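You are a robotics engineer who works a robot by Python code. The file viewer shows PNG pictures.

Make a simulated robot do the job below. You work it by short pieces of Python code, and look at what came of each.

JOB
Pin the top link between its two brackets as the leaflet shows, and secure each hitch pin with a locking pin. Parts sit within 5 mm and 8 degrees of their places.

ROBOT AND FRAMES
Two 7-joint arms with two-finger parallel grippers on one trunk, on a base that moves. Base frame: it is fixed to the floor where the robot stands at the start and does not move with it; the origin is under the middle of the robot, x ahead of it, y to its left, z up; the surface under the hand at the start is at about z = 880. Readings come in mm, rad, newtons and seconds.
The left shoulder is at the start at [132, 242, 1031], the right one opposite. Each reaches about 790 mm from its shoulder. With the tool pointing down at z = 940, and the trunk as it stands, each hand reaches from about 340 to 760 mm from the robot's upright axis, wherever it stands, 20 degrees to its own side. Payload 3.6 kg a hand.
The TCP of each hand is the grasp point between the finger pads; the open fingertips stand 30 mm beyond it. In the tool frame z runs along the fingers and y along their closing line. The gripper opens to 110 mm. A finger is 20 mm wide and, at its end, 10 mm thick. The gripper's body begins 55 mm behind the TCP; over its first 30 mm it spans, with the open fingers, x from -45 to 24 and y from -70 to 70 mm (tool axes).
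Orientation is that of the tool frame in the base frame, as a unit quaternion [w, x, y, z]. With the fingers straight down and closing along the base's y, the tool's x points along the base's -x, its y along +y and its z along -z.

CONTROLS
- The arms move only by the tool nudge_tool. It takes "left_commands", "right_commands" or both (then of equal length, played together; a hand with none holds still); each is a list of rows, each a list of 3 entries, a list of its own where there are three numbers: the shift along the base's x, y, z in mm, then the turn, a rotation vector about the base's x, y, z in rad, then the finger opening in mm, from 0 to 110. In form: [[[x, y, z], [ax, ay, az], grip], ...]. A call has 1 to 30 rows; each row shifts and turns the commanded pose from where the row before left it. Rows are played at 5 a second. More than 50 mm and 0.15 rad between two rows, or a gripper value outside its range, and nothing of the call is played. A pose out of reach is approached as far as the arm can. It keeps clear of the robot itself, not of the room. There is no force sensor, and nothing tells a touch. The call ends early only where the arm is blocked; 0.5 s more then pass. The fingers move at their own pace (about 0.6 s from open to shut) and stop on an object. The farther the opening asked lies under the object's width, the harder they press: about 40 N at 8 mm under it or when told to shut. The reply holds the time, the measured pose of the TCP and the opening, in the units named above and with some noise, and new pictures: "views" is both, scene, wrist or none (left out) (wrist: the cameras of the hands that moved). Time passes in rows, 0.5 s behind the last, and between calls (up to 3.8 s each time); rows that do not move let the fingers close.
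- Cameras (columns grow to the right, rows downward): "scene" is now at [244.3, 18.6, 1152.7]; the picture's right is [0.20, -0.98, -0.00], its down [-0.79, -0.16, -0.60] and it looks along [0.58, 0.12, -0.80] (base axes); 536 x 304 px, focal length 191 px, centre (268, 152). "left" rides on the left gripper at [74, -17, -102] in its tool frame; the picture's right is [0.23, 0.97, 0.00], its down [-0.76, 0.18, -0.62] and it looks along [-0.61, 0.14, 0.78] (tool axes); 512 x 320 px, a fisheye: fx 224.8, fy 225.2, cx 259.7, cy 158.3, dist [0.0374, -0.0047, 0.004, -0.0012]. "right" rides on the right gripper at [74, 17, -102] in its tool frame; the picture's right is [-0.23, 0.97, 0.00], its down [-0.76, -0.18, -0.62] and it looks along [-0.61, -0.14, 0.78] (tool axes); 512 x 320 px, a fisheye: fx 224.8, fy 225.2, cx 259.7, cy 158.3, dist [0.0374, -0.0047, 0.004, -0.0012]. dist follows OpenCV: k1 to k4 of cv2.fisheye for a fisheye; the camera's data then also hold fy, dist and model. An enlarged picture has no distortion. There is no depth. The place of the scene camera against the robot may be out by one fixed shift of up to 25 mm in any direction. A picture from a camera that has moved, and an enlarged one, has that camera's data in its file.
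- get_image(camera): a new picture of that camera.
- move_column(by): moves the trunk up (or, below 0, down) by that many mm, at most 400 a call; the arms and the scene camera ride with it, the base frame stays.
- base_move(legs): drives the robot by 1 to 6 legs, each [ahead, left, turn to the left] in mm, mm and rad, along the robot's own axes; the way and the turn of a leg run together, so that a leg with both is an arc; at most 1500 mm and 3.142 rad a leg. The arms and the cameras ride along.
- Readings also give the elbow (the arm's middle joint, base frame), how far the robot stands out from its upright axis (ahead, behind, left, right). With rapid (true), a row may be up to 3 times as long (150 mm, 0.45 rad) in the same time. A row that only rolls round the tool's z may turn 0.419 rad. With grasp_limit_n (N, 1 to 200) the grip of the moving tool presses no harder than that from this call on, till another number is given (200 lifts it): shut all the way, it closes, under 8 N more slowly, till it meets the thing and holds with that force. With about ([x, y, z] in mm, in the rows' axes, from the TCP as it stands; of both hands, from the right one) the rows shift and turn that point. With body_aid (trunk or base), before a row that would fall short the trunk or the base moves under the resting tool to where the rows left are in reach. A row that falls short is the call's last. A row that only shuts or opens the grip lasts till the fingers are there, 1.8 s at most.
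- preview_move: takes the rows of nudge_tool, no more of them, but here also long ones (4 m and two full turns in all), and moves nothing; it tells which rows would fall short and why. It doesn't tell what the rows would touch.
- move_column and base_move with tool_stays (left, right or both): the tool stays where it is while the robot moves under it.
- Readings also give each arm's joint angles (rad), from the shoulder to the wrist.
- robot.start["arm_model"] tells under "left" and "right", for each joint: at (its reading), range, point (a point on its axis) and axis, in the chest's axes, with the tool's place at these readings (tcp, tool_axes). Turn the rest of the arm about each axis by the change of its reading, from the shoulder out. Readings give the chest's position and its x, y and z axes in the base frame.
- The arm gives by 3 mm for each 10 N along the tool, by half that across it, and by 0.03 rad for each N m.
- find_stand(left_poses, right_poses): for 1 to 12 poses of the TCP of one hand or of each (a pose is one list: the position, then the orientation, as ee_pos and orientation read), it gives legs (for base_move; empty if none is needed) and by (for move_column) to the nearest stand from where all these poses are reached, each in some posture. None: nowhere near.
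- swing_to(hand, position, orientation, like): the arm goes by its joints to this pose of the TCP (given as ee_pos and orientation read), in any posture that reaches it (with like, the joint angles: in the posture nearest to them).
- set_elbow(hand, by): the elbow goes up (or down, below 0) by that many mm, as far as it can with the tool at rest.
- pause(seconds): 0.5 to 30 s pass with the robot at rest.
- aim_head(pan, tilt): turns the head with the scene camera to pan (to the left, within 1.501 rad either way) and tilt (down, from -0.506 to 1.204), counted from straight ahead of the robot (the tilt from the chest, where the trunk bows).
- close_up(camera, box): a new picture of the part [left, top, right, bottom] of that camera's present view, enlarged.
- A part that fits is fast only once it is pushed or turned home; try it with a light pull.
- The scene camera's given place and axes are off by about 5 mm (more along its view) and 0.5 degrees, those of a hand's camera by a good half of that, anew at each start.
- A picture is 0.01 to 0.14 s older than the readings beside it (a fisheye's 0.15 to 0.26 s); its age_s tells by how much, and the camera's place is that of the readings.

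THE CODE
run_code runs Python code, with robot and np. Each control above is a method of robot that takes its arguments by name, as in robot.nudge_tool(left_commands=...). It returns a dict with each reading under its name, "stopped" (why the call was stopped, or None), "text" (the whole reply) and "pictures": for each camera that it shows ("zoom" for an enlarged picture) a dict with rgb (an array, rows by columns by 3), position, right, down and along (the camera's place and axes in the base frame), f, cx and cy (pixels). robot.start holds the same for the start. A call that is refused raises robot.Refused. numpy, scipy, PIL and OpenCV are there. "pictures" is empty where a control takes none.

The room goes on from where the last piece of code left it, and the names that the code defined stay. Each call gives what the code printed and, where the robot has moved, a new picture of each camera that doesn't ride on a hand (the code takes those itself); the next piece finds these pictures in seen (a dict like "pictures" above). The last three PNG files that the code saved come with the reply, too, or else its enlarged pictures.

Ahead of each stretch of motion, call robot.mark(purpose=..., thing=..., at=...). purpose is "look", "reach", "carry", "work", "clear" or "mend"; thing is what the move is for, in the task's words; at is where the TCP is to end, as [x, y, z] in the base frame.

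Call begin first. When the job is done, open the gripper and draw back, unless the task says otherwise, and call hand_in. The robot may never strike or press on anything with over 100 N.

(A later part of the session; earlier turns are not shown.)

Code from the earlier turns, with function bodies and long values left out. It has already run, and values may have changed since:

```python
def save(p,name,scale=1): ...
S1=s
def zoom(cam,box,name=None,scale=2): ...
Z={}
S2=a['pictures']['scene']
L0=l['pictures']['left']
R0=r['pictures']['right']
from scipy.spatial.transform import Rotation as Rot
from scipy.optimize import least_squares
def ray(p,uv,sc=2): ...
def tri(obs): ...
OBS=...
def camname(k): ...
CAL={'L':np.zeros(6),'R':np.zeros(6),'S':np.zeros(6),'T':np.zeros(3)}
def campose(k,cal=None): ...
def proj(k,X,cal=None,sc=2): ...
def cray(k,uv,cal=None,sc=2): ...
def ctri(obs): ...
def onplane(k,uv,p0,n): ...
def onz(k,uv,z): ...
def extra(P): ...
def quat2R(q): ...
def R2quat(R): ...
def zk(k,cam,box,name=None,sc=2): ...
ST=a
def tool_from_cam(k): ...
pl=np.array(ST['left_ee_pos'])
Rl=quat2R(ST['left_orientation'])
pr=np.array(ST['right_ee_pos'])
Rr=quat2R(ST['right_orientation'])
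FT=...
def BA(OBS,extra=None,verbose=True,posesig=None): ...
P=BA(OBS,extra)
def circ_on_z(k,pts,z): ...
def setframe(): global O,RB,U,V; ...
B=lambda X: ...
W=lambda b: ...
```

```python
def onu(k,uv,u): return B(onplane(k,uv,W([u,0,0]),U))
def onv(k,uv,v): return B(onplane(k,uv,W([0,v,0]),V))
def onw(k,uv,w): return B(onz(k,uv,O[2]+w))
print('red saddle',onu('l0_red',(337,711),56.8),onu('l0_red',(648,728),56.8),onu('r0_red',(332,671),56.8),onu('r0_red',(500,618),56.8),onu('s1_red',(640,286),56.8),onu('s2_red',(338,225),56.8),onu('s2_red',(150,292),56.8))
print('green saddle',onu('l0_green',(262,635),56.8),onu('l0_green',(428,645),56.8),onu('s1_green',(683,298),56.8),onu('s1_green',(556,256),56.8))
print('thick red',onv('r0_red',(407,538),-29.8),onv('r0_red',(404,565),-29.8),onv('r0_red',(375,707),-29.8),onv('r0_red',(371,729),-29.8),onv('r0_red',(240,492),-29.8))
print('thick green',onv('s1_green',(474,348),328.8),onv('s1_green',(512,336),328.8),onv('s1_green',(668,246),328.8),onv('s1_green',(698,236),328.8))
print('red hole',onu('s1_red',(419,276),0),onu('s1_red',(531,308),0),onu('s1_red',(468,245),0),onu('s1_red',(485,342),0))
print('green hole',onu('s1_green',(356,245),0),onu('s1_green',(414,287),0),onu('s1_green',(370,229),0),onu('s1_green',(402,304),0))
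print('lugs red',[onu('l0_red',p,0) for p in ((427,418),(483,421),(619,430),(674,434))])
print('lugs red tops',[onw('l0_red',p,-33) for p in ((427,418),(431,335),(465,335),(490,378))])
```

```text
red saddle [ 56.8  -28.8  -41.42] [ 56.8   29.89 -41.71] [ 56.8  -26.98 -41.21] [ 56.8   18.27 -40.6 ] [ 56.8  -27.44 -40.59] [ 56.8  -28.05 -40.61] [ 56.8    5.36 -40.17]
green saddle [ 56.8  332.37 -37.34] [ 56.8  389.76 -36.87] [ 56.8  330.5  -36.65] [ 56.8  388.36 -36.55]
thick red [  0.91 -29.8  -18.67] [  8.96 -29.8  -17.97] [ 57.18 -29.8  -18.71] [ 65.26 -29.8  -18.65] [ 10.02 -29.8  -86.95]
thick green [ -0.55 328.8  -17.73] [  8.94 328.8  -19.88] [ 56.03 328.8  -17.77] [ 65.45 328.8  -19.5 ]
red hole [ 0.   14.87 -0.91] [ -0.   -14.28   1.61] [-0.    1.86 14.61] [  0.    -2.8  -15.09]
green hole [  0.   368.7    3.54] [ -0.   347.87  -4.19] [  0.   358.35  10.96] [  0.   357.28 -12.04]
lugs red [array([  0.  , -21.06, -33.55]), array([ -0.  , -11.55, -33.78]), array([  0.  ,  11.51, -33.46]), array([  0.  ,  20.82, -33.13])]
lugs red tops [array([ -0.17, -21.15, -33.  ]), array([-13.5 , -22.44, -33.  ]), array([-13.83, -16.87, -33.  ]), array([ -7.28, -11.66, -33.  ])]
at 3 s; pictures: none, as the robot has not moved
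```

```python
AM=robot.start['arm_model']
def fk(h,q,full=False):
    m=AM[h]; R=np.eye(3); t=np.zeros(3); pts=[]; axs=[]
    for i in range(7):
        a=np.array(m['axis'][i]); a=a/np.linalg.norm(a); p=np.array(m['point'][i])
        pts.append(R@p+t); axs.append(R@a)
        Ri=Rot.from_rotvec(a*(q[i]-m['at'][i])).as_matrix()
        t=R@(p-Ri@p)+t; R=R@Ri
    T=np.array(m['tool_axes']).T
    x=R@np.array(m['tcp'])+t
    return (x,R@T,np.array(pts),np.array(axs)) if full else (x,R@T)
def chest(st): return np.array(st['chest position']),np.array(st['chest axes']).T
c0,Rc0=chest(ST)
x,R=fk('left',ST['left_joint angles']); print(c0+Rc0@x,Rc0@R)
def ik_all(h,p,R,c,Rc,n=40,seed=0,margin=0.05):
    rg=np.array(AM[h]['range']); rng=np.random.default_rng(seed); out=[]
    pc=Rc.T@(p-c); Rl_=Rc.T@R
    for i in range(n):
        q=rng.uniform(rg[:,0],rg[:,1])
        for it in range(60):
            x,Rq,pts,axs=fk(h,q,True)
            e=np.concatenate([(pc-x)/300,Rot.from_matrix(Rl_@Rq.T).as_rotvec()])
            if np.linalg.norm(e)<2e-3: break
            J=np.concatenate([np.cross(axs,x-pts).T/300,axs.T])
            dq=J.T@np.linalg.solve(J@J.T+0.003*np.eye(6),e); dq*=min(1,0.6/np.abs(dq).max())
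            q=np.clip(q+dq,rg[:,0]+margin,rg[:,1]-margin)
        else: continue
        out.append((q,c+Rc@pts[3]))
    return out
def Rfrom(z,x):
    z=np.array(z,float);z/=np.linalg.norm(z);x=np.array(x,float);x-=z*(x@z);x/=np.linalg.norm(x);return np.stack([x,np.cross(z,x),z],1)
ZU=np.array([0,0,1.])
aL=np.radians(12.1); UL=np.array([np.cos(aL),np.sin(aL),0]); VL=np.array([-np.sin(aL),np.cos(aL),0])
LC=np.array([654.2,-15.3,904.5])
for sgn in (1,-1):
    Rg=Rfrom(-ZU,sgn*VL); pg=LC-16*VL+[0,0,15]
    print(sgn,robot.find_stand(left_poses=[list(pg)+R2quat(Rg)])['text'])
    for q,e in sorted(ik_all('left',pg,Rg,c0+[20,-100,0],Rc0,20),key=lambda t:-t[1][2])[:8]: print(q,e)
```

```text
[ 395.63  111.46 1223.76] [[-1. -0. -0.]
 [-0.  1. -0.]
 [ 0. -0. -1.]]
1 legs: [[0.0, 0.0, -0.524]]
by: 0.0
[ 2.49 -0.02 -2.52  1.11 -0.94  1.43  1.98] [ 421.34  116.44 1188.74]
[ 2.41  0.07 -2.3   1.11  2.81 -1.54 -0.18] [ 432.9   141.64 1169.2 ]
[ 2.36  0.11 -2.18  1.11  2.72 -1.6  -0.11] [ 438.21  151.92 1157.32]
[ 1.81  0.16 -1.13  1.11 -2.81  2.48  1.71] [ 463.7   164.04 1018.91]
[ 1.7   0.09 -0.89  1.11  2.31 -2.81  0.72] [461.98 145.81 989.82]
[ 1.7   0.09 -0.89  1.11  2.31 -2.81  0.72] [461.98 145.81 989.82]
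[ 1.7   0.09 -0.89  1.11  2.31 -2.81  0.72] [461.98 145.8  989.82]
-1 legs: [[0.0, 0.0, -0.524]]
by: 0.0
[ 2.49 -0.02 -2.52  1.11 -0.94  1.43 -1.16] [ 421.38  116.5  1188.68]
[ 2.42  0.06 -2.34  1.11 -1.18  1.51 -1.09] [ 430.89  137.48 1173.18]
[ 2.06  0.21 -1.6   1.12 -2.1   2.03 -1.13] [ 458.45  177.78 1082.41]
[ 1.91  0.2  -1.33  1.12 -2.48  2.27 -1.26] [ 462.72  174.22 1045.7 ]
[ 1.7   0.09 -0.89  1.11  2.31 -2.81 -2.42] [461.97 145.81 989.8 ]
at 3 s; pictures: scene
```

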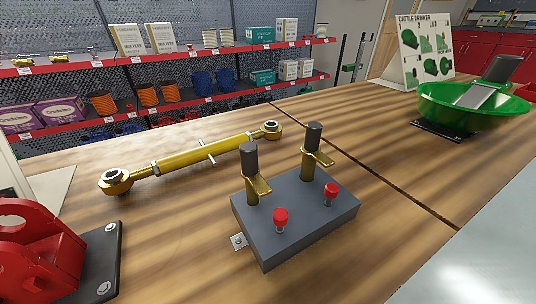

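```python
def pose(h,st=None):
    st=st or ST; return np.array(st[h+'_ee_pos'],float),quat2R(st[h+'_orientation'])
def stand(ub,vb): 
    p=W([ub,vb,0]); return np.array([p[0],p[1],np.arctan2(U[1],U[0])])
def equiv(p,R,sd):
    b=np.array(ST['robot x, y, heading']); Rz=Rot.from_euler('z',b[2]-sd[2]).as_matrix()
    return Rz@(np.array(p)-[sd[0],sd[1],0])+[b[0],b[1],0],Rz@R
def longrows(h,wps,g=60):
    p,R=pose(h); rows=[]
    for p2,R2 in wps:
        rows.append([[float(v) for v in p2-p],[float(v) for v in Rot.from_matrix(R2@R.T).as_rotvec()],g]); p,R=p2,R2
    return rows
def rot(ax,deg): return Rot.from_rotvec(np.array(ax,float)*np.radians(deg)).as_matrix()
SA=stand(-453,-330); SB=stand(-720,90); print(SA,SB)
for sgn in (1,-1):
    Rg=Rfrom(-ZU,sgn*VL); pg=LC-16*VL+[0,0,15]
    Rp=Rfrom(U,sgn*V); pp=W([18,163,0])
    p0,R0_=pose('left')
    pa,Ra=equiv(pg+[0,0,120],Rg,SA)
    pre=[(p0+(pa-p0)*.5,rot(ZU,135)@R0_)] if sgn>0 else []
    wps=pre+[(pa,Ra),equiv(pg,Rg,SA),equiv(pg+[0,0,200],Rg,SA),equiv(pp+[0,0,130],Rp,SB),equiv(pp,Rp,SB)]
    print(sgn,robot.preview_move(left_commands=longrows('left',wps))['text'])
Rg=Rfrom(-ZU,U); pg=np.array([P['pinR'][0],P['pinR'][1],1019.]); Rp=Rfrom(U,ZU)
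p0,R0_=pose('right')
for d in (1,-1):
    pa,Ra=equiv(pg+[0,0,80],Rg,SA)
    wps=[(p0+(pa-p0)*.5,rot(ZU,90*d)@R0_),(pa,Ra),equiv(pg,Rg,SA),equiv(pg+[0,0,120],Rg,SA),equiv(W([-150,0,60]),Rp,SB),equiv(W([-150,0,0]),Rp,SB),equiv(W([-34,0,0]),Rp,SB)]
    print(d,robot.preview_move(right_commands=longrows('right',wps))['text'])
```

```text
[  36.87 -209.49    0.17] [-298.31  158.4     0.17]
1 left hand would fall short: row 4, 5, 6 (row 4: the arm is stretched; short by 6.0 mm and 0.0 rad; another posture of the arm reaches the last pose; with body_aid the robot looks for a place from which the rows are in reach)
-1 left hand would fall short: row 3, 5 (row 3: the arm is stretched; short by 7.0 mm and 0.0 rad; another posture of the arm reaches the last pose; with body_aid the robot looks for a place from which the rows are in reach)
1 right hand would fall short: row 1, 2, 3, 4, 5, 6, 7 (row 1: joint 7 at its end (1 is at the shoulder); short by 79.0 mm and 1.239 rad; another posture of the arm reaches the last pose; with body_aid the robot looks for a place from which the rows are in reach)
-1 right hand would fall short: row 5, 6, 7 (row 5: joint 1, 5 at its end (1 is at the shoulder); short by 17.0 mm and 0.157 rad; another posture of the arm reaches the last pose; with body_aid the robot looks for a place from which the rows are in reach)
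at 3 s; pictures: scene
```

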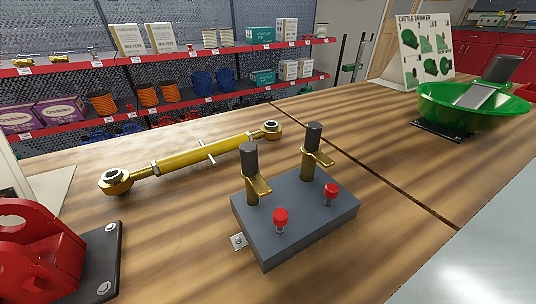

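```python
def chest_at(sd,dz=0,bow=None,cx=None):
    Rz=Rot.from_euler('z',sd[2]).as_matrix()
    bow=0.3185 if bow is None else bow; cx=113 if cx is None else cx
    return np.array([sd[0],sd[1],0])+Rz@np.array([cx,0,1037.4+dz]),Rz@Rot.from_euler('y',bow).as_matrix()
def show(h,p,R,ch,n=50):
    s=ik_all(h,p,R,*ch,n=n); rg=np.array(AM[h]['range'])
    seen_=set()
    for q,e in sorted(s,key=lambda t:(t[0][5]>0,-t[1][2])):
        key=(q[5]>0,round(e[2]/45),q[0]>1.2)
        if key in seen_: continue
        seen_.add(key); print('  ',q,B(e).round(),'m',round(min((q-rg[:,0]).min(),(rg[:,1]-q).min()),2))
print('R pick'); show('right',np.array([P['pinR'][0],P['pinR'][1],1019.]),Rfrom(-ZU,U),chest_at(SA))
print('R start'); show('right',W([-150,0,0]),Rfrom(U,ZU),chest_at(stand(-760,90)))
print('R end'); show('right',W([-34,0,0]),Rfrom(U,ZU),chest_at(stand(-760,90)))
print('L place'); show('left',W([18,163,0]),Rfrom(U,V),chest_at(stand(-760,90)))
print('L pick'); show('left',LC-16*VL+[0,0,15],Rfrom(-ZU,VL),chest_at(SA))
```

```text
R pick
   [ 2.3   0.38 -1.45  1.85  2.75 -2.13 -0.88] [ -47. -660.  172.] m 0.11
   [ 2.92  0.23 -2.17  1.85 -1.02  1.43  0.69] [-148. -619.  306.] m 0.05
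   [ 2.82  0.29 -2.05  1.85 -1.17  1.53  0.76] [-127. -635.  287.] m 0.15
   [ 2.55  0.37 -1.74  1.85 -1.52  1.81  0.83] [ -81. -658.  231.] m 0.41
   [ 2.19  0.36 -1.33  1.85 -2.02  2.29  0.74] [ -36. -655.  146.] m 0.58
   [ 2.08  0.32 -1.19  1.85 -2.25  2.51  0.62] [ -25. -646.  116.] m 0.36
R start
   [ 2.41  0.3  -2.29  2.18  0.86 -1.98 -0.21] [-355. -223.  183.] m 0.28
   [ 1.85  0.54 -1.7   2.18  0.57 -2.02 -0.79] [-347. -288.   34.] m 0.33
   [ 0.82  0.07 -0.62  2.18 -0.11 -1.47 -2.14] [-457. -157. -213.] m 0.33
   [ 1.5   0.53 -1.34  2.18  2.25  1.94  0.73] [-363. -284.  -52.] m 0.33
   [ 1.41  0.5  -1.25  2.18  2.23  1.9   0.67] [-370. -278.  -75.] m 0.33
   [ 0.73 -0.07 -0.52  2.18  2.21  1.35  0.03] [-481. -115. -225.] m 0.33
R end
   [ 2.26  0.31 -2.22  1.73  0.56 -1.5  -0.55] [-338. -224.  143.] m 0.35
   [ 1.74  0.46 -1.53  1.73  0.29 -1.5  -1.13] [-340. -265.    6.] m 0.79
   [ 1.16  0.2  -0.75  1.73 -0.05 -1.27 -1.89] [-384. -195. -142.] m 0.6
   [ 1.08  0.1  -0.61  1.73 -0.11 -1.2  -2.06] [-397. -167. -161.] m 0.5
   [ 1.53  0.43 -1.27  1.73  2.49  1.45  0.95] [-349. -257.  -46.] m 0.37
   [ 1.01  0.   -0.5   1.73  2.37  1.13  0.3 ] [-409. -138. -175.] m 0.4
L place
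   [ 2.36  0.03 -2.52  1.44  0.62 -1.23  1.18] [-340.  326.  171.] m 0.05
   [ 2.26  0.15 -2.32  1.44  0.55 -1.28  1.02] [-331.  357.  144.] m 0.25
   [ 2.1   0.26 -2.05  1.44  0.45 -1.32  0.8 ] [-325.  388.  100.] m 0.52
   [ 1.78  0.34 -1.56  1.44  0.24 -1.31  0.41] [-326.  407.   15.] m 0.74
   [ 1.62  0.32 -1.33  1.44  0.14 -1.27  0.23] [-332.  403.  -25.] m 0.72
   [ 1.2   0.03 -0.61  1.44 -0.19 -1.04 -0.47] [-373.  324. -132.] m 0.43
   [ 1.55  0.3  -1.22  1.44  2.54  1.25  2.58] [-337.  397.  -45.] m 0.32
   [ 1.28  0.13 -0.78  1.44  2.43  1.12  2.25] [-361.  351. -113.] m 0.44
   [ 1.05 -0.35 -0.13  1.44  2.39  0.78  1.64] [-413.  221. -150.] m 0.05
L pick
   [ 2.39  0.06 -2.29  1.08  2.81 -1.56 -0.36] [-38. -90. 183.] m 0.05
   [ 2.3   0.13 -2.07  1.08  2.65 -1.68 -0.23] [-29. -73. 160.] m 0.21
   [ 1.73  0.1  -0.95  1.08  2.25 -2.69  0.44] [-10. -82.  17.] m 0.17
   [ 2.48 -0.03 -2.52  1.08 -0.94  1.45  1.79] [ -50. -115.  202.] m 0.05
   [ 1.9   0.18 -1.29  1.08 -2.53  2.29  1.66] [-10. -61.  60.] m 0.33
at 3 s; pictures: none, as the robot has not moved
```

```python
robot.mark(purpose='look',thing='floor beside the base',at=[396,112,1223])
ST=robot.aim_head(pan=-1.2,tilt=1.2); Z['s3']=ST['pictures']['scene']; save(Z['s3'],'s.png',2)
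zk('r0_floor','right',[60,0,300,140],'z1.png')
```

```text
at 5 s; pictures: scene, s.png, z1.png
```

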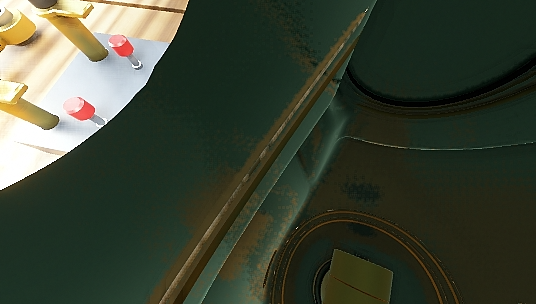

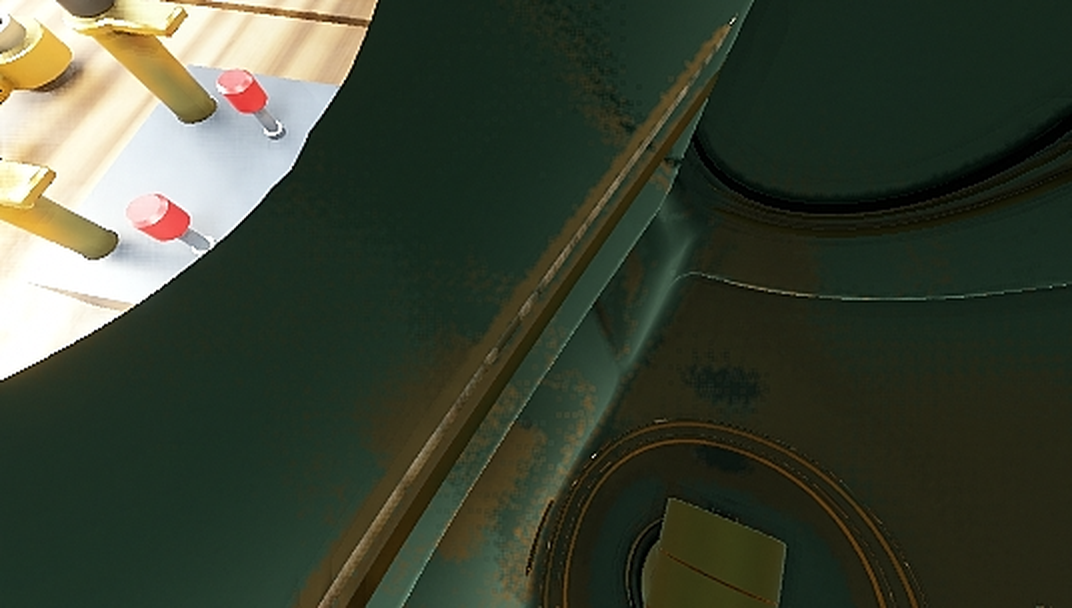

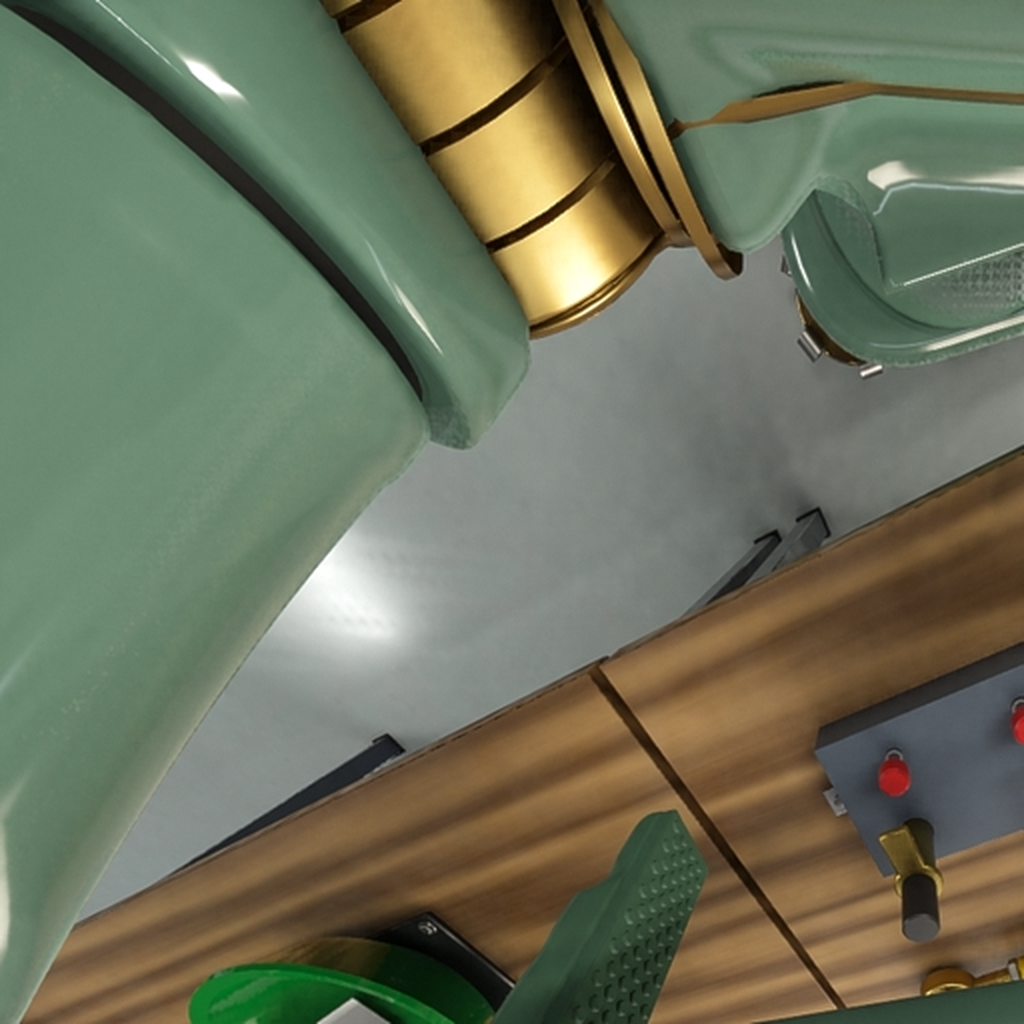

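```python
for nm,uv,z in (('leg1',(812,520),0),('leg2',(768,538),0),('wheel',(868,374),60),('wheel2',(808,348),60),('basefront',(900,365),200),('basefront',(1020,340),200)):
    X=onz('r0_floor',uv,z); print(nm,X,B(X))
zk('l0_floor','left',[200,0,480,90],'z1.png')
```

```text
leg1 [ 353.79 -323.29    0.  ] [-160.33 -496.55 -982.39]
leg2 [ 362.35 -413.4     0.  ] [-167.39 -586.79 -982.39]
wheel [ 181.59 -167.19   60.  ] [-303.16 -313.19 -922.39]
wheel2 [ 130.94 -249.26   60.  ] [-367.15 -385.34 -922.39]
basefront [ 189.21 -118.46  200.  ] [-287.28 -266.5  -782.39]
basefront [201.92  46.16 200.  ] [-246.49 -106.51 -782.39]
at 5 s; pictures: z1.png
```

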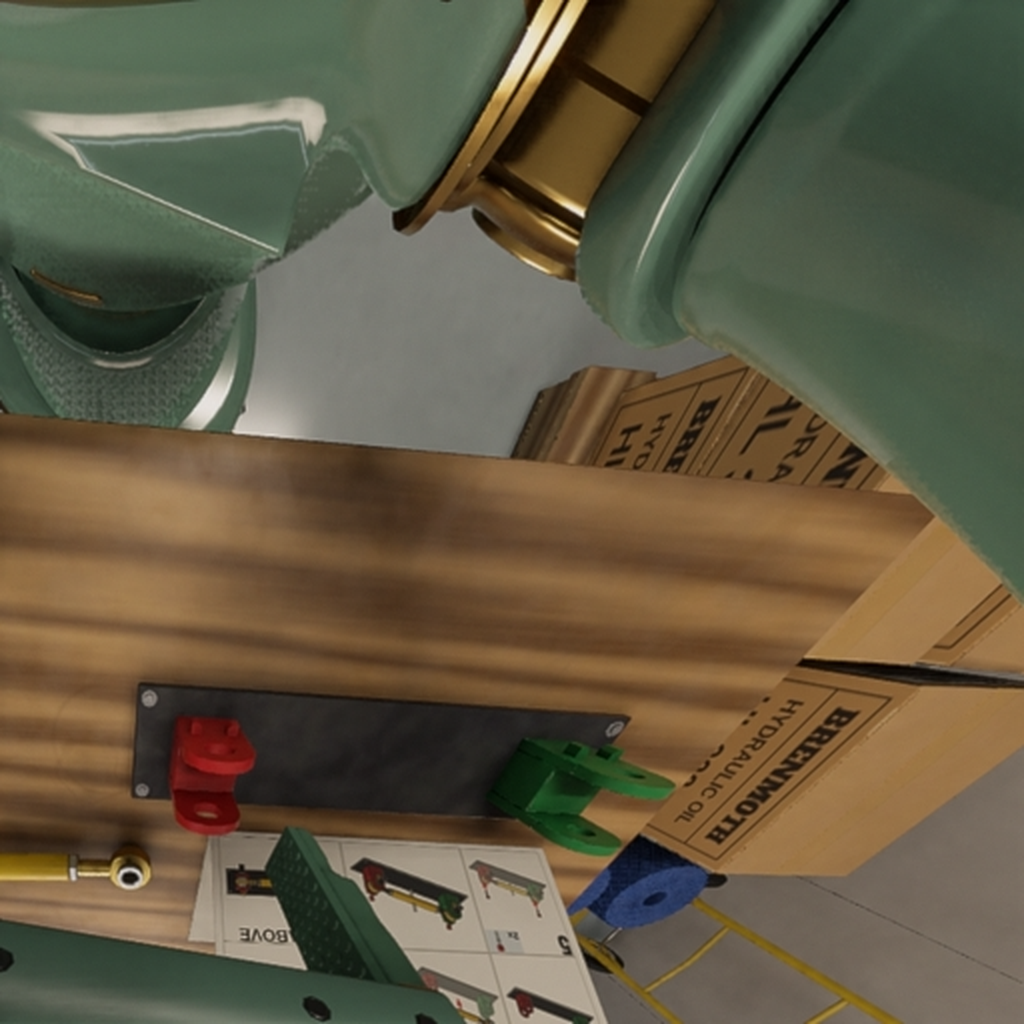

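```python
for nm,uv,z in (('pallet foot',(540,392),0),('pallet foot2',(512,456),0),('pallet top',(590,366),130),('box corner',(622,392),140),('box top',(940,520),880),('box top',(805,660),880),('table end',(930,512),884),('table end',(567,910),884),('base left',(255,330),200),('base left',(243,405),100)):
    X=onz('l0_floor',uv,z); print(nm,X,B(X))
```

```text
pallet foot [-141.65  855.52    0.  ] [-445.92  749.84 -982.39]
pallet foot2 [-49.68 871.43   0.  ] [-352.58  749.72 -982.39]
pallet top [-143.24  844.75  130.  ] [-449.33  739.51 -852.39]
box corner [-127.8   924.28  140.  ] [-420.46  815.2  -842.39]
box top [148.71 720.03 880.  ] [-183.15  566.49 -102.39]
box top [247.73 734.84 880.  ] [ -83.05  564.07 -102.39]
table end [148.8  700.16 884.  ] [-186.47  546.9   -98.39]
table end [558.04 779.8  884.  ] [230.37 555.06 -98.39]
base left [-18.59 221.58 200.  ] [-433.58  104.18 -782.39]
base left [ 40.73 246.78 100.  ] [-370.82  118.83 -882.39]
at 5 s; pictures: none, as the robot has not moved
```

```python
pg=LC-16*VL+[0,0,15]
robot.mark(purpose='reach',thing='top link',at=[float(v) for v in pg])
ST=robot.aim_head(pan=0.35,tilt=0.6)
ST=robot.base_move(legs=[[10,-227,0]])
print(ST['text'])
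def shot(k,cam,name=None,sc=2):
    z=robot.get_image(camera=cam)['pictures'][cam]; Z[k]=z; Z[k]['heading']=ST['robot x, y, heading'][2]
    if cam!='scene': Z[k]['tool']=pose(cam)
    if name: save(z,name,sc)
def zat(k,cam,X,half,name=None,ref=None):
    # enlarged picture around world point X; half = half size in px of the plain view
    shot('%s_tmp'%k[0],cam)
    uv=proj('%s_tmp'%k[0],np.array(X,float),sc=1)
    w,h=(536,304) if cam=='scene' else (512,320)
    hx,hy=(half*1.76,half) if cam=='scene' else (half,half)
    cx=np.clip(uv[0],hx,w-hx); cy=np.clip(uv[1],hy,h-hy)
    zk(k,cam,[cx-hx,cy-hy,cx+hx,cy+hy],name)
    if cam!='scene': Z[k]['tool']=pose(cam)
shot('l1','left','l.png'); shot('r1','right','r.png')
```

```text
time_s: 8.9
left_ee_pos: [407.1, -114.0, 1222.7]
left_orientation: [-0.001, 0.0, 1.0, 0.0]
left_grip_width: 110.0
left_joint angles: [2.911, 0.431, -1.655, 1.478, -1.681, 2.576, -2.981]
left_elbow: [296.1, 115.7, 1280.7]
right_ee_pos: [320.8, -382.0, 1203.9]
right_orientation: [-0.001, 0.0, 1.0, 0.001]
right_grip_width: 110.0
right_joint angles: [2.827, 0.637, -1.349, 1.817, -1.677, 2.683, -2.752]
right_elbow: [293.1, -632.8, 1250.0]
trunk travel left (down, up): [-150.0, 613.0]
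robot x, y, heading: [9.6, -224.7, 0.0]
stands out: [448.0, 280.0, 413.0, 472.0]
chest position: [123.2, -226.7, 1036.6]
chest axes: [[0.9497, -0.0002, -0.313], [0.0001, 1.0, -0.0002], [0.313, 0.0002, 0.9497]]
head pan, tilt: [0.351, 0.599]
at 9 s; pictures: scene, l.png, r.png
```

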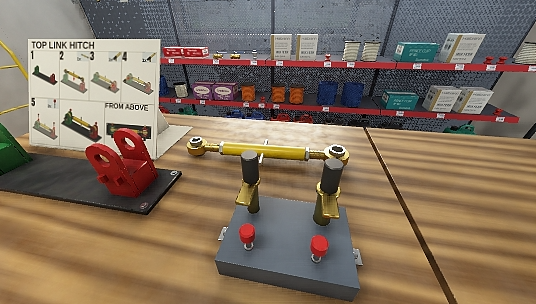

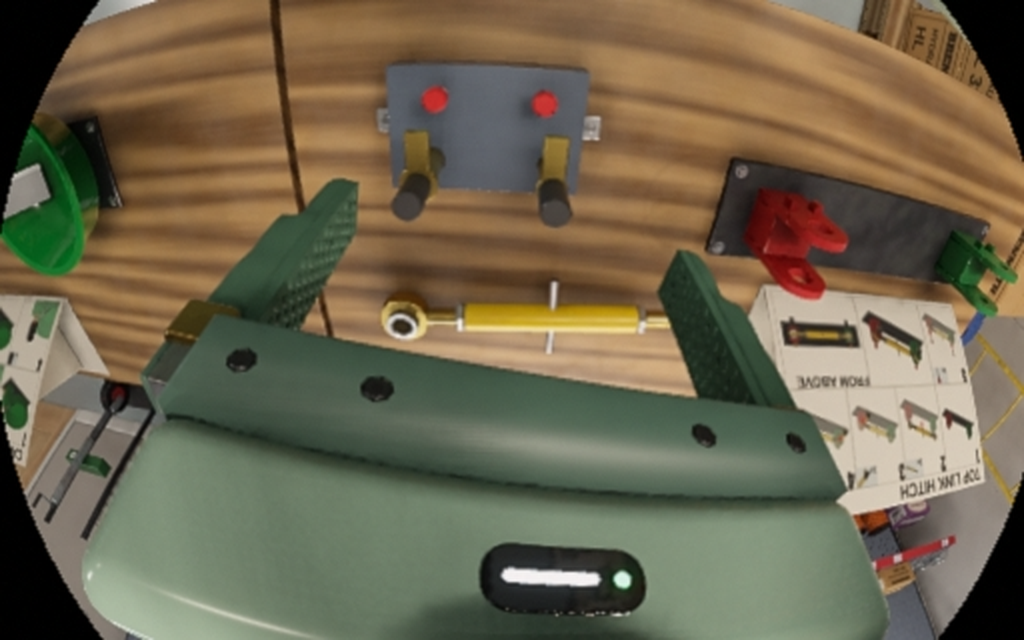

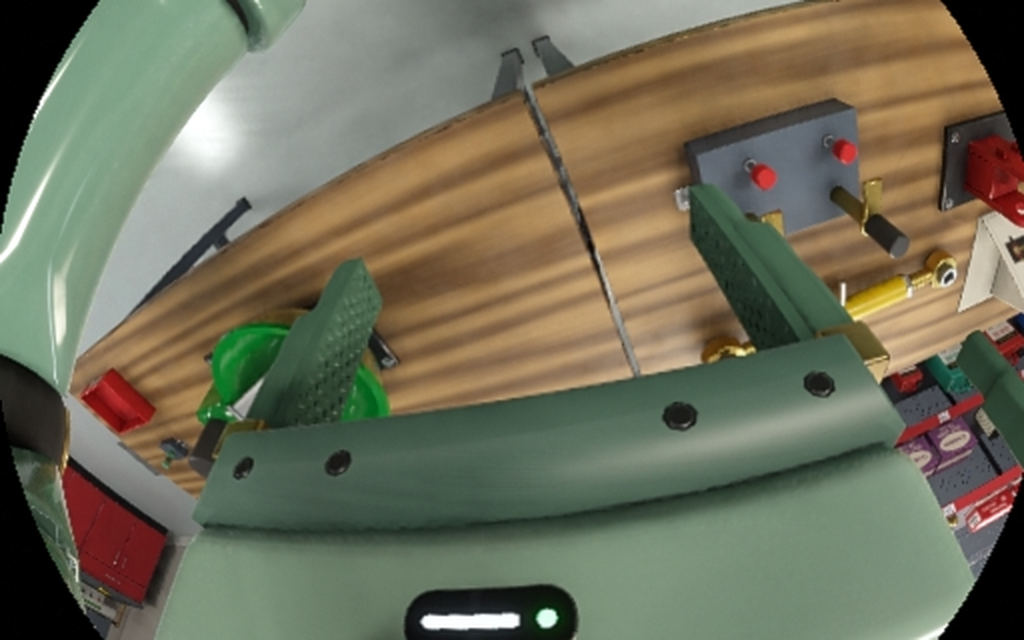

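```python
zat('l1_pins','left',[440,-135,960],58,'z1.png')
zat('l1_link','left',[668,-85,910],62,'z2.png')
zat('l1_red','left',[455,180,940],42,'z3.png')
def pred(k,names=None):
    h,w=Z[k]['rgb'].shape[:2]
    print(k,{n:tuple(int(v) for v in proj(k,P[n]).round()) for n in (names or P) if 0<proj(k,P[n])[0]<2*w and 0<proj(k,P[n])[1]<2*h})
for k in ('l1_pins','l1_link','l1_red'): pred(k)
```

```text
l1_pins {'pinL': (789, 882), 'pinR': (244, 852), 'lockL': (754, 453), 'lockR': (328, 425), 'blk_nl': (936, 306), 'blk_nr': (123, 246), 'blk_fl': (859, 814), 'blk_nl0': (912, 280), 'tab': (927, 549)}
l1_link {'pinL': (773, 96), 'pinR': (171, 63), 'blk_fl': (851, 21), 'bar_n': (767, 363)}
l1_red {'boltA': (250, 325), 'boltB': (110, 672), 'red_nr': (334, 390), 'red_nl': (565, 404), 'red_hole_n': (666, 551), 'red_hole_f': (530, 779), 'eyeL': (0, 1017)}
at 9 s; pictures: z1.png, z2.png, z3.png
```

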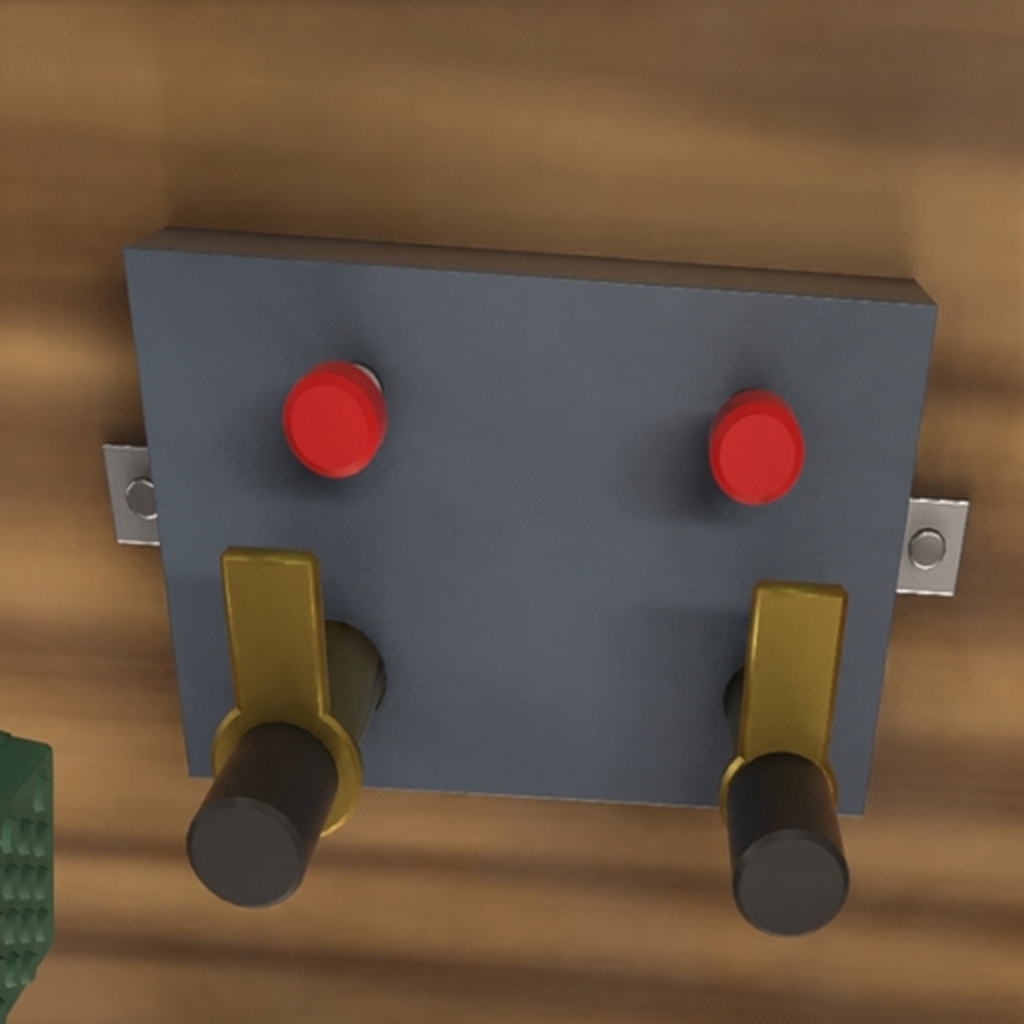

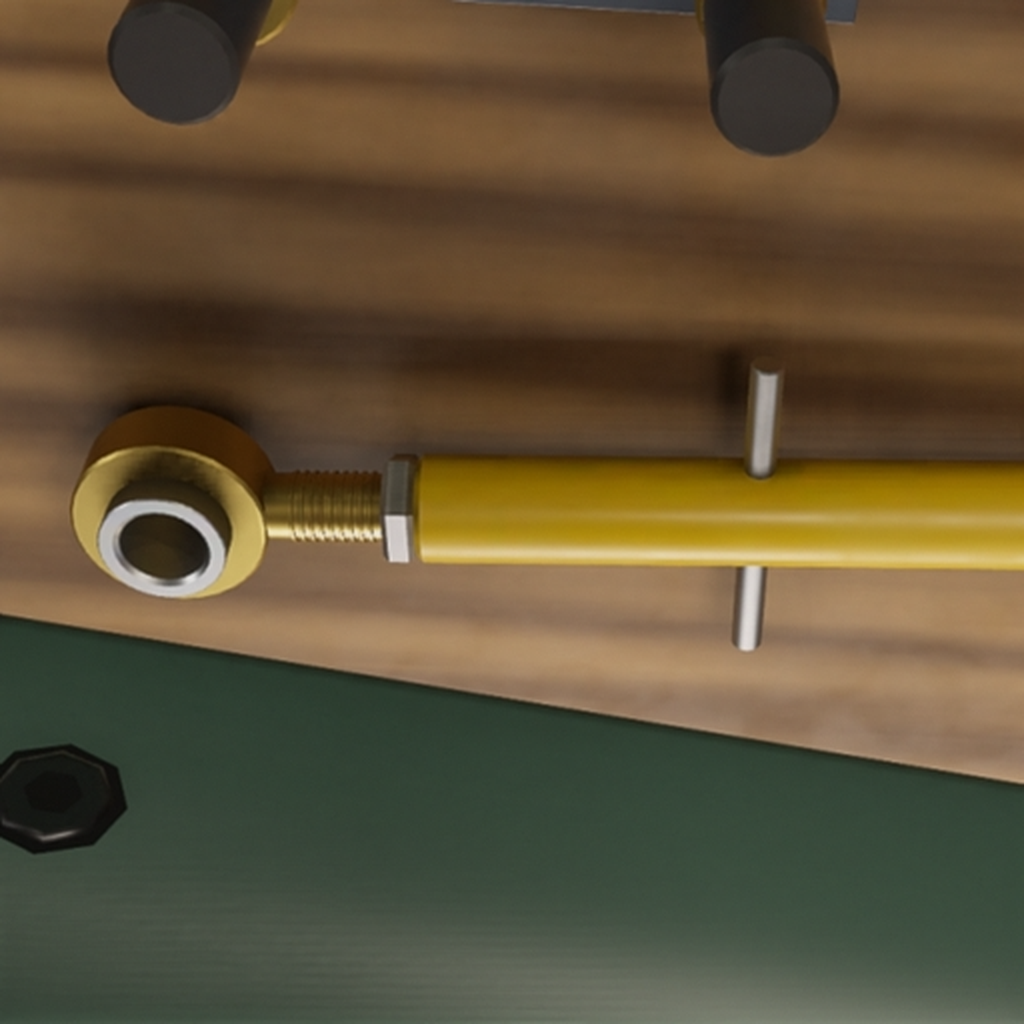

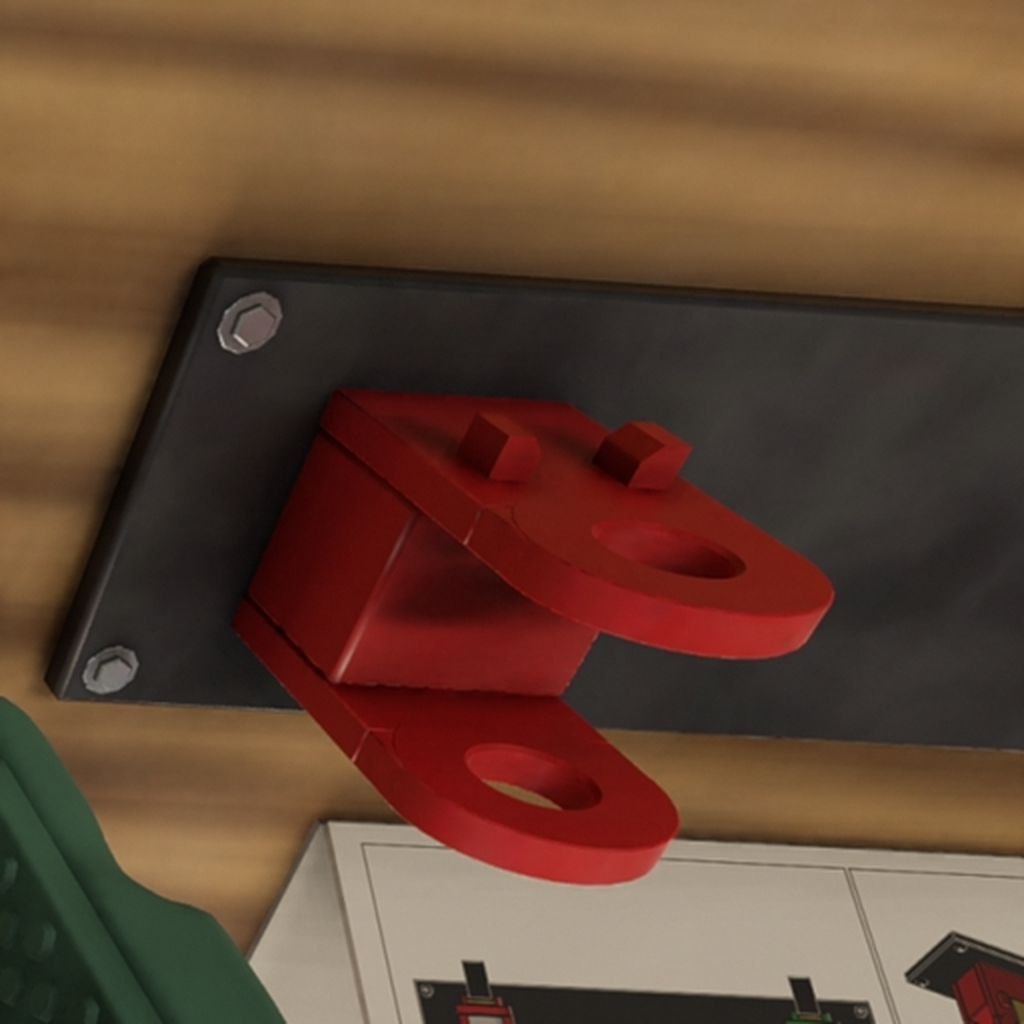

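```python
def add(k,d):
    for n,uv in d.items(): OBS.setdefault(n,[]).append((k,uv))
add('l1_pins',{'pinL':(791,884),'pinR':(247,853),'lockL':(757,453),'lockR':(332,424),'blk_nl':(937,304),'blk_nr':(124,248),'blk_fl':(863,815),'blk_nl0':(915,279),'tab':(928,549)})
add('l1_link',{'bar_n':(767,366),'eyeR':(162,549)}); add('s2_eyeR',{'eyeR':(622,185)})
add('l1_red',{'boltA':(253,325),'boltB':(112,672),'red_nr':(336,390),'red_nl':(568,403),'red_hole_n':(669,549),'red_hole_f':(533,777)})
P=BA(OBS,extra); setframe()
VL=P['eyeL']-P['eyeR']; print(np.linalg.norm(VL),VL); VL[2]=0; VL/=np.linalg.norm(VL); UL=np.array([VL[1],-VL[0],0]); print(np.degrees(np.arctan2(UL[1],UL[0])))
LC=(P['eyeL']+P['eyeR'])/2; LC[2]=P['bar_n'][2]; print(LC,(P['bar_n']-LC)@VL,(P['bar_n']-LC)@UL)
ch=chest(ST)
print('L hover'); show('left',LC-17*VL-50*UL+[0,0,225],Rfrom(-ZU,VL),ch,80)
print('L pick'); show('left',LC-17*VL+[0,0,14],Rfrom(-ZU,VL),ch,80)
print('R hover'); show('right',P['pinR']+[0,-30,110],Rfrom(-ZU,U),ch,80)
print('R pick'); show('right',P['pinR']+[0,0,-12],Rfrom(-ZU,U),ch,80)
```

```text
L [-0.12  3.34 -1.22] [ 0.08 -0.04 -0.13]
R [-2.01 -0.36  1.6 ] [ 0.03 -0.03  0.36]
S [-4.51 -2.54 13.68] [ 0.21 -0.59  0.22]
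T [-3.46  7.54 -3.09] F [0.01 1.32 0.63] [0.24, 0.22, 0.21, 0.06, 0.17, 0.1, 0.28, 0.3]
boltA [420.77 133.44 898.15] [0.15, 0.23, 0.09]
boltB [514.6  149.64 898.12] [0.04, 0.4, 0.49, 0.11]
boltC [339.98 599.09 898.21] [0.24, 0.32]
red_nr [430.76 163.86 896.29] [0.07, 0.26, 0.16, 0.05]
red_nl [420.44 222.04 896.31] [0.28, 0.16, 0.11]
red_hole_n [425.42 192.89 983.63] [0.25, 0.17, 0.09, 0.32]
red_hole_f [481.25 202.53 983.59] [0.31, 0.12, 0.21, 0.26]
green_hole_n [364.33 545.91 982.89] [0.06, 0.09]
green_hole_f [420.1  555.19 982.91] [0.27, 0.28]
green_nr [369.7  516.06 896.24] [0.23, 0.3]
pinL [ 464.1   -72.66 1031.75] [0.74, 0.65, 0.19, 0.29]
pinR [ 482.95 -180.1  1031.99] [0.16, 0.24, 0.06, 0.11]
lockL [402.46 -93.52 962.58] [0.66, 0.55, 0.25, 0.04]
lockR [ 417.81 -181.37  962.71] [0.35, 0.31, 0.38, 0.29]
blk_nl [371.81 -58.63 923.32] [0.28, 0.44, 0.27]
blk_nr [ 402.2  -234.19  923.28] [0.15, 0.33, 0.43, 0.29]
blk_fl [488.49 -38.58 923.35] [0.47, 0.22, 0.21, 0.32]
blk_nl0 [371.63 -59.09 885.55] [0.34, 0.17, 0.16]
tab [427.76 -36.61 890.46] [0.08, 0.27, 0.34, 0.08]
eyeL [615.1  159.39 927.12] [0.09, 0.18, 0.2]
bar_n [600.71 -26.66 905.08] [0.44, 0.12, 0.26, 0.52]
eyeR [ 693.34 -190.32  925.62] [0.46, 0.48]
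O [425.42 192.89 983.63] angle 9.827614263430931
358.3552838458305 [-78.24 349.71   1.5 ]
12.610628537628951
[654.22 -15.46 905.08] 0.7543688804984393 -54.66031799061873
L hover
   [ 2.83  0.19 -2.52  1.01 -1.17  2.04  1.51] [-105. -121.  284.] m 0.05
   [ 2.42  0.38 -1.53  1.02 -2.43  2.74  1.33] [-41. -83. 201.] m 0.12
L pick
   [ 2.49  0.3  -2.46  1.23  2.81 -1.47 -0.41] [ -38. -100.  200.] m 0.05
   [ 2.32  0.43 -2.1   1.23  2.57 -1.7  -0.18] [-23. -68. 157.] m 0.29
   [ 1.86  0.47 -1.24  1.23  2.32 -2.37  0.27] [ -4. -61.  47.] m 0.5
   [ 1.7   0.4  -0.93  1.23  2.37 -2.74  0.52] [ -3. -80.   8.] m 0.12
   [ 2.51  0.27 -2.52  1.23 -1.11  1.44  1.87] [ -40. -106.  205.] m 0.05
   [ 1.89  0.48 -1.3   1.23 -2.51  2.31  1.68] [ -4. -59.  55.] m 0.35
R hover
   [ 2.92 -0.   -2.06  1.23 -1.13  1.99  0.16] [-218. -606.  307.] m 0.05
   [ 2.8   0.05 -1.87  1.23 -1.36  2.09  0.22] [-195. -624.  289.] m 0.17
   [ 2.52  0.07 -1.42  1.23 -1.98  2.49  0.17] [-144. -638.  234.] m 0.37
   [ 2.39  0.04 -1.22  1.24 -2.41  2.81 -0.03] [-124. -633.  206.] m 0.05
R pick
   [ 2.57  0.04 -1.81  1.49  2.81 -1.76 -1.45] [-146. -631.  238.] m 0.05
   [ 2.3   0.06 -1.48  1.49  2.7  -2.12 -1.12] [-109. -643.  175.] m 0.16
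   [ 2.03 -0.01 -1.14  1.49  2.81 -2.68 -0.63] [ -85. -627.  102.] m 0.05
   [ 2.77 -0.03 -2.06  1.49 -1.07  1.56  0.52] [-180. -604.  277.] m 0.2
   [ 2.63  0.02 -1.89  1.49 -1.3   1.69  0.58] [-157. -624.  253.] m 0.33
   [ 2.23  0.06 -1.39  1.49 -2.04  2.24  0.53] [-101. -642.  156.] m 0.46
   [ 2.08  0.01 -1.21  1.49 -2.41  2.53  0.36] [ -88. -633.  116.] m 0.33
at 9 s; pictures: none, as the robot has not moved
```

```python
def track(h,p,R,c,Rc,q,target=None,it=150):
    rg=np.array(AM[h]['range']); pc=Rc.T@(p-c); Rl_=Rc.T@R; q=np.array(q,float)
    for i in range(it):
        x,Rq,pts,axs=fk(h,q,True)
        e=np.concatenate([(pc-x)/300,Rot.from_matrix(Rl_@Rq.T).as_rotvec()])
        J=np.concatenate([np.cross(axs,x-pts).T/300,axs.T]); Jp=J.T@np.linalg.inv(J@J.T+1e-4*np.eye(6))
        g=np.exp(-6*(q-rg[:,0]))-np.exp(-6*(rg[:,1]-q))
        g=g/max(np.abs(g).max(),1e-6)*0.08*(1-i/it)
        dq=Jp@e+(np.eye(7)-Jp@J)@g; dq*=min(1,0.3/np.abs(dq).max()); q=q+dq
    return q,min((q-rg[:,0]).min(),(rg[:,1]-q).min()),np.linalg.norm(e),c+Rc@pts[3]
c,Rc=chest(ST)
qR=[2.3,0.06,-1.48,1.49,2.7,-2.12,-1.12]
for dz,back in ((0,0),(100,60),(100,110),(200,110)):
    for up in (0,50,110):
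        q,m,e,el=track('right',P['pinR']+[0,0,-12+up],Rfrom(-ZU,U),c+[-back,0,dz],Rc if dz==0 else np.eye(3),qR); print('R',dz,back,up,q,round(m,2),round(e,3),B(el).round())
qL=[2.1,0.45,-1.7,1.23,2.4,-2.0,0]
for up,tl,bk in ((0,0,0),(50,0,0),(100,0,0),(100,15,20),(150,30,50),(200,45,80),(230,60,120)):
    q,m,e,el=track('left',LC-17*VL-bk*UL+[0,0,14+up],rot(VL,-tl)@Rfrom(-ZU,VL),c,Rc,qL); print('L',up,tl,q,round(m,2),round(e,3),B(el).round())
```

```text
R 0 0 0 [ 2.26  0.06 -1.44  1.49  2.7  -2.17 -1.07] 0.16 0.0 [-105. -643.  166.]
R 0 0 50 [ 2.37  0.03 -1.42  1.37  2.85 -2.28 -1.06] 0.01 0.0 [-118. -632.  196.]
R 0 0 110 [ 2.5  -0.02 -1.43  1.17  3.05 -2.43 -1.05] -0.19 0.0 [-138. -612.  230.]
R 100 60 0 [ 1.69  0.04 -1.49  1.39  2.37 -2.06 -1.26] 0.45 0.0 [-142. -631.  194.]
R 100 60 50 [ 1.79  0.03 -1.46  1.33  2.51 -2.16 -1.23] 0.36 0.0 [-147. -625.  224.]
R 100 60 110 [ 1.9  -0.01 -1.42  1.21  2.67 -2.29 -1.2 ] 0.19 0.0 [-156. -613.  259.]
R 100 110 0 [ 1.67 -0.03 -1.46  1.12  2.33 -2.11 -1.43] 0.37 0.0 [-189. -599.  186.]
R 100 110 50 [ 1.75 -0.06 -1.42  1.05  2.46 -2.23 -1.39] 0.34 0.0 [-193. -591.  214.]
R 100 110 110 [ 1.86 -0.11 -1.38  0.9   2.61 -2.39 -1.35] 0.25 0.0 [-201. -573.  247.]
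R 200 110 0 [ 1.48 -0.02 -1.52  1.15  2.09 -1.92 -1.52] 0.38 0.0 [-188. -603.  227.]
R 200 110 50 [ 1.58 -0.02 -1.5   1.15  2.21 -2.01 -1.48] 0.38 0.0 [-187. -603.  257.]
R 200 110 110 [ 1.68 -0.04 -1.45  1.11  2.36 -2.14 -1.42] 0.37 0.0 [-189. -598.  291.]
L 0 0 [ 1.98  0.49 -1.47  1.23  2.35 -2.16  0.14] 0.51 0.0 [ -6. -55.  77.]
L 50 0 [ 2.09  0.47 -1.49  1.16  2.48 -2.26  0.17] 0.38 0.0 [ -9. -63. 108.]
L 100 0 [ 2.2   0.42 -1.52  1.05  2.62 -2.36  0.2 ] 0.24 0.0 [-15. -76. 139.]
L 100 15 [ 2.21  0.57 -1.51  1.47  2.32 -2.13  0.28] 0.54 0.0 [-26. -29. 138.]
L 150 30 [ 2.3   0.64 -1.46  1.73  2.19 -2.15  0.45] 0.66 0.0 [-42.  -8. 158.]
L 200 45 [ 2.39  0.66 -1.42  1.93  2.11 -2.22  0.61] 0.58 0.0 [-55.   1. 178.]
L 230 60 [ 2.48  0.67 -1.42  2.15  2.04 -2.32  0.82] 0.37 0.0 [-69.   6. 197.]
at 9 s; pictures: none, as the robot has not moved
```

```python
ph=LC-17*VL-60*UL+[0,0,235]; Rh=rot(VL,-40)@Rfrom(-ZU,VL)
qh,m,e,el=track('left',ph,Rh,c,Rc,qL); print(ph,qh,m,B(el))
q0=np.array(ST['left_joint angles']); p0=pose('left')[0]
for t in np.linspace(0,1,11):
    x,R,pts,_=fk('left',q0+(qh-q0)*t,True); X=c+Rc@x; d=(ph-p0)/np.linalg.norm(ph-p0); s_=np.clip((X-p0)@d,0,np.linalg.norm(ph-p0))
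    print(round(t,1),X.round(),(c+Rc@pts[5]).round(),round(np.linalg.norm(X-p0-d*s_)))
```

```text
[ 599.38  -45.15 1140.08] [ 2.41  0.62 -1.41  1.74  2.19 -2.24  0.49] 0.5542472934177183 [-54.07 -12.12 186.82]
0.0 [ 406. -115. 1223.] [ 406. -115. 1413.] 1
0.1 [ 416. -163. 1218.] [ 417. -111. 1401.] 50
0.2 [ 411. -223. 1239.] [ 427. -107. 1389.] 111
0.3 [ 409. -271. 1291.] [ 436. -103. 1376.] 171
0.4 [ 431. -289. 1358.] [ 444.  -99. 1363.] 222
0.5 [ 487. -273. 1406.] [ 452.  -95. 1350.] 256
0.6 [ 561. -234. 1408.] [ 459.  -91. 1337.] 268
0.7 [ 623. -186. 1357.] [ 465.  -86. 1324.] 238
0.8 [ 648. -138. 1274.] [ 471.  -81. 1312.] 166
0.9 [ 633.  -90. 1194.] [ 476.  -77. 1299.] 78
1.0 [ 599.  -45. 1140.] [ 480.  -72. 1286.] 0
at 9 s; pictures: none, as the robot has not moved
```

```python
fl=lambda a:[float(v) for v in a]
robot.mark(purpose='reach',thing='top link',at=fl(LC-17*VL+[0,0,14]))
try:
    ST=robot.swing_to(hand='left',position=fl(ph),orientation=R2quat(Rh),like=fl(qh)); print(ST['text'])
    shot('l2','left','l.png')
except robot.Refused as ex: print('refused',ex)
```

```text
time_s: 15.0
left_ee_pos: [598.8, -46.5, 1139.1]
left_orientation: [0.214, 0.588, 0.733, 0.267]
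left_grip_width: 110.0
left_joint angles: [2.44, 0.62, -1.442, 1.737, 2.182, -2.197, 0.471]
left_elbow: [369.8, 176.4, 1175.0]
right_ee_pos: [321.0, -382.1, 1203.9]
right_orientation: [-0.001, 0.0, 1.0, 0.001]
right_grip_width: 110.0
right_joint angles: [2.829, 0.637, -1.349, 1.815, -1.679, 2.684, -2.756]
right_elbow: [296.9, -627.2, 1252.3]
trunk travel left (down, up): [-150.0, 613.0]
robot x, y, heading: [9.6, -224.5, 0.0]
stands out: [659.0, 280.0, 466.0, 472.0]
chest position: [123.7, -226.6, 1036.6]
chest axes: [[0.9495, -0.0001, -0.3139], [0.0001, 1.0, 0.0], [0.3139, 0.0, 0.9495]]
head pan, tilt: [0.351, 0.599]
at 15 s; pictures: scene, l.png
```

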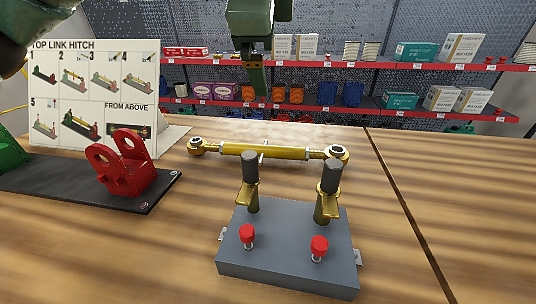

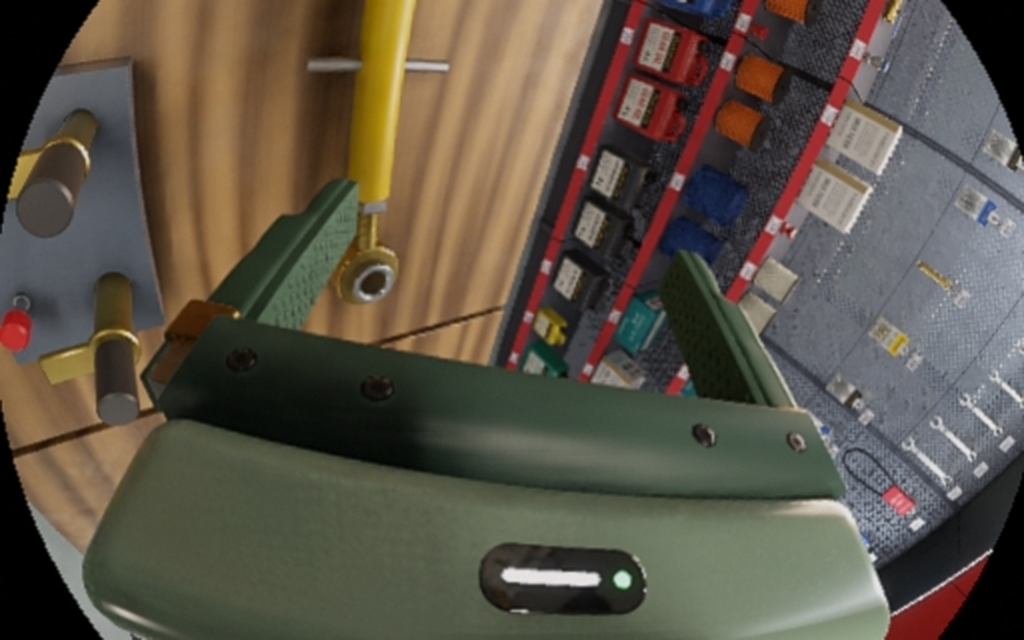

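```python
zk('l2_link','left',[135,20,245,165],'z1.png'); Z['l2_link']['tool']=pose('left')
zk('l2_pins','left',[5,70,95,220],'z2.png'); Z['l2_pins']['tool']=pose('left')
zat('s4_hand','scene',[560,-50,1150],70,'z3.png')
for k in ('l2_link','l2_pins'): pred(k)
```

```text
l2_link {'bar_n': (263, 124), 'eyeR': (568, 886)}
l2_pins {'pinL': (155, 683), 'pinR': (354, 948), 'lockR': (86, 867), 'blk_nr': (103, 905), 'blk_fl': (310, 503), 'tab': (4, 380), 'eyeL': (724, 75), 'bar_n': (610, 572), 'eyeR': (704, 807)}
at 15 s; pictures: z1.png, z2.png, z3.png
```

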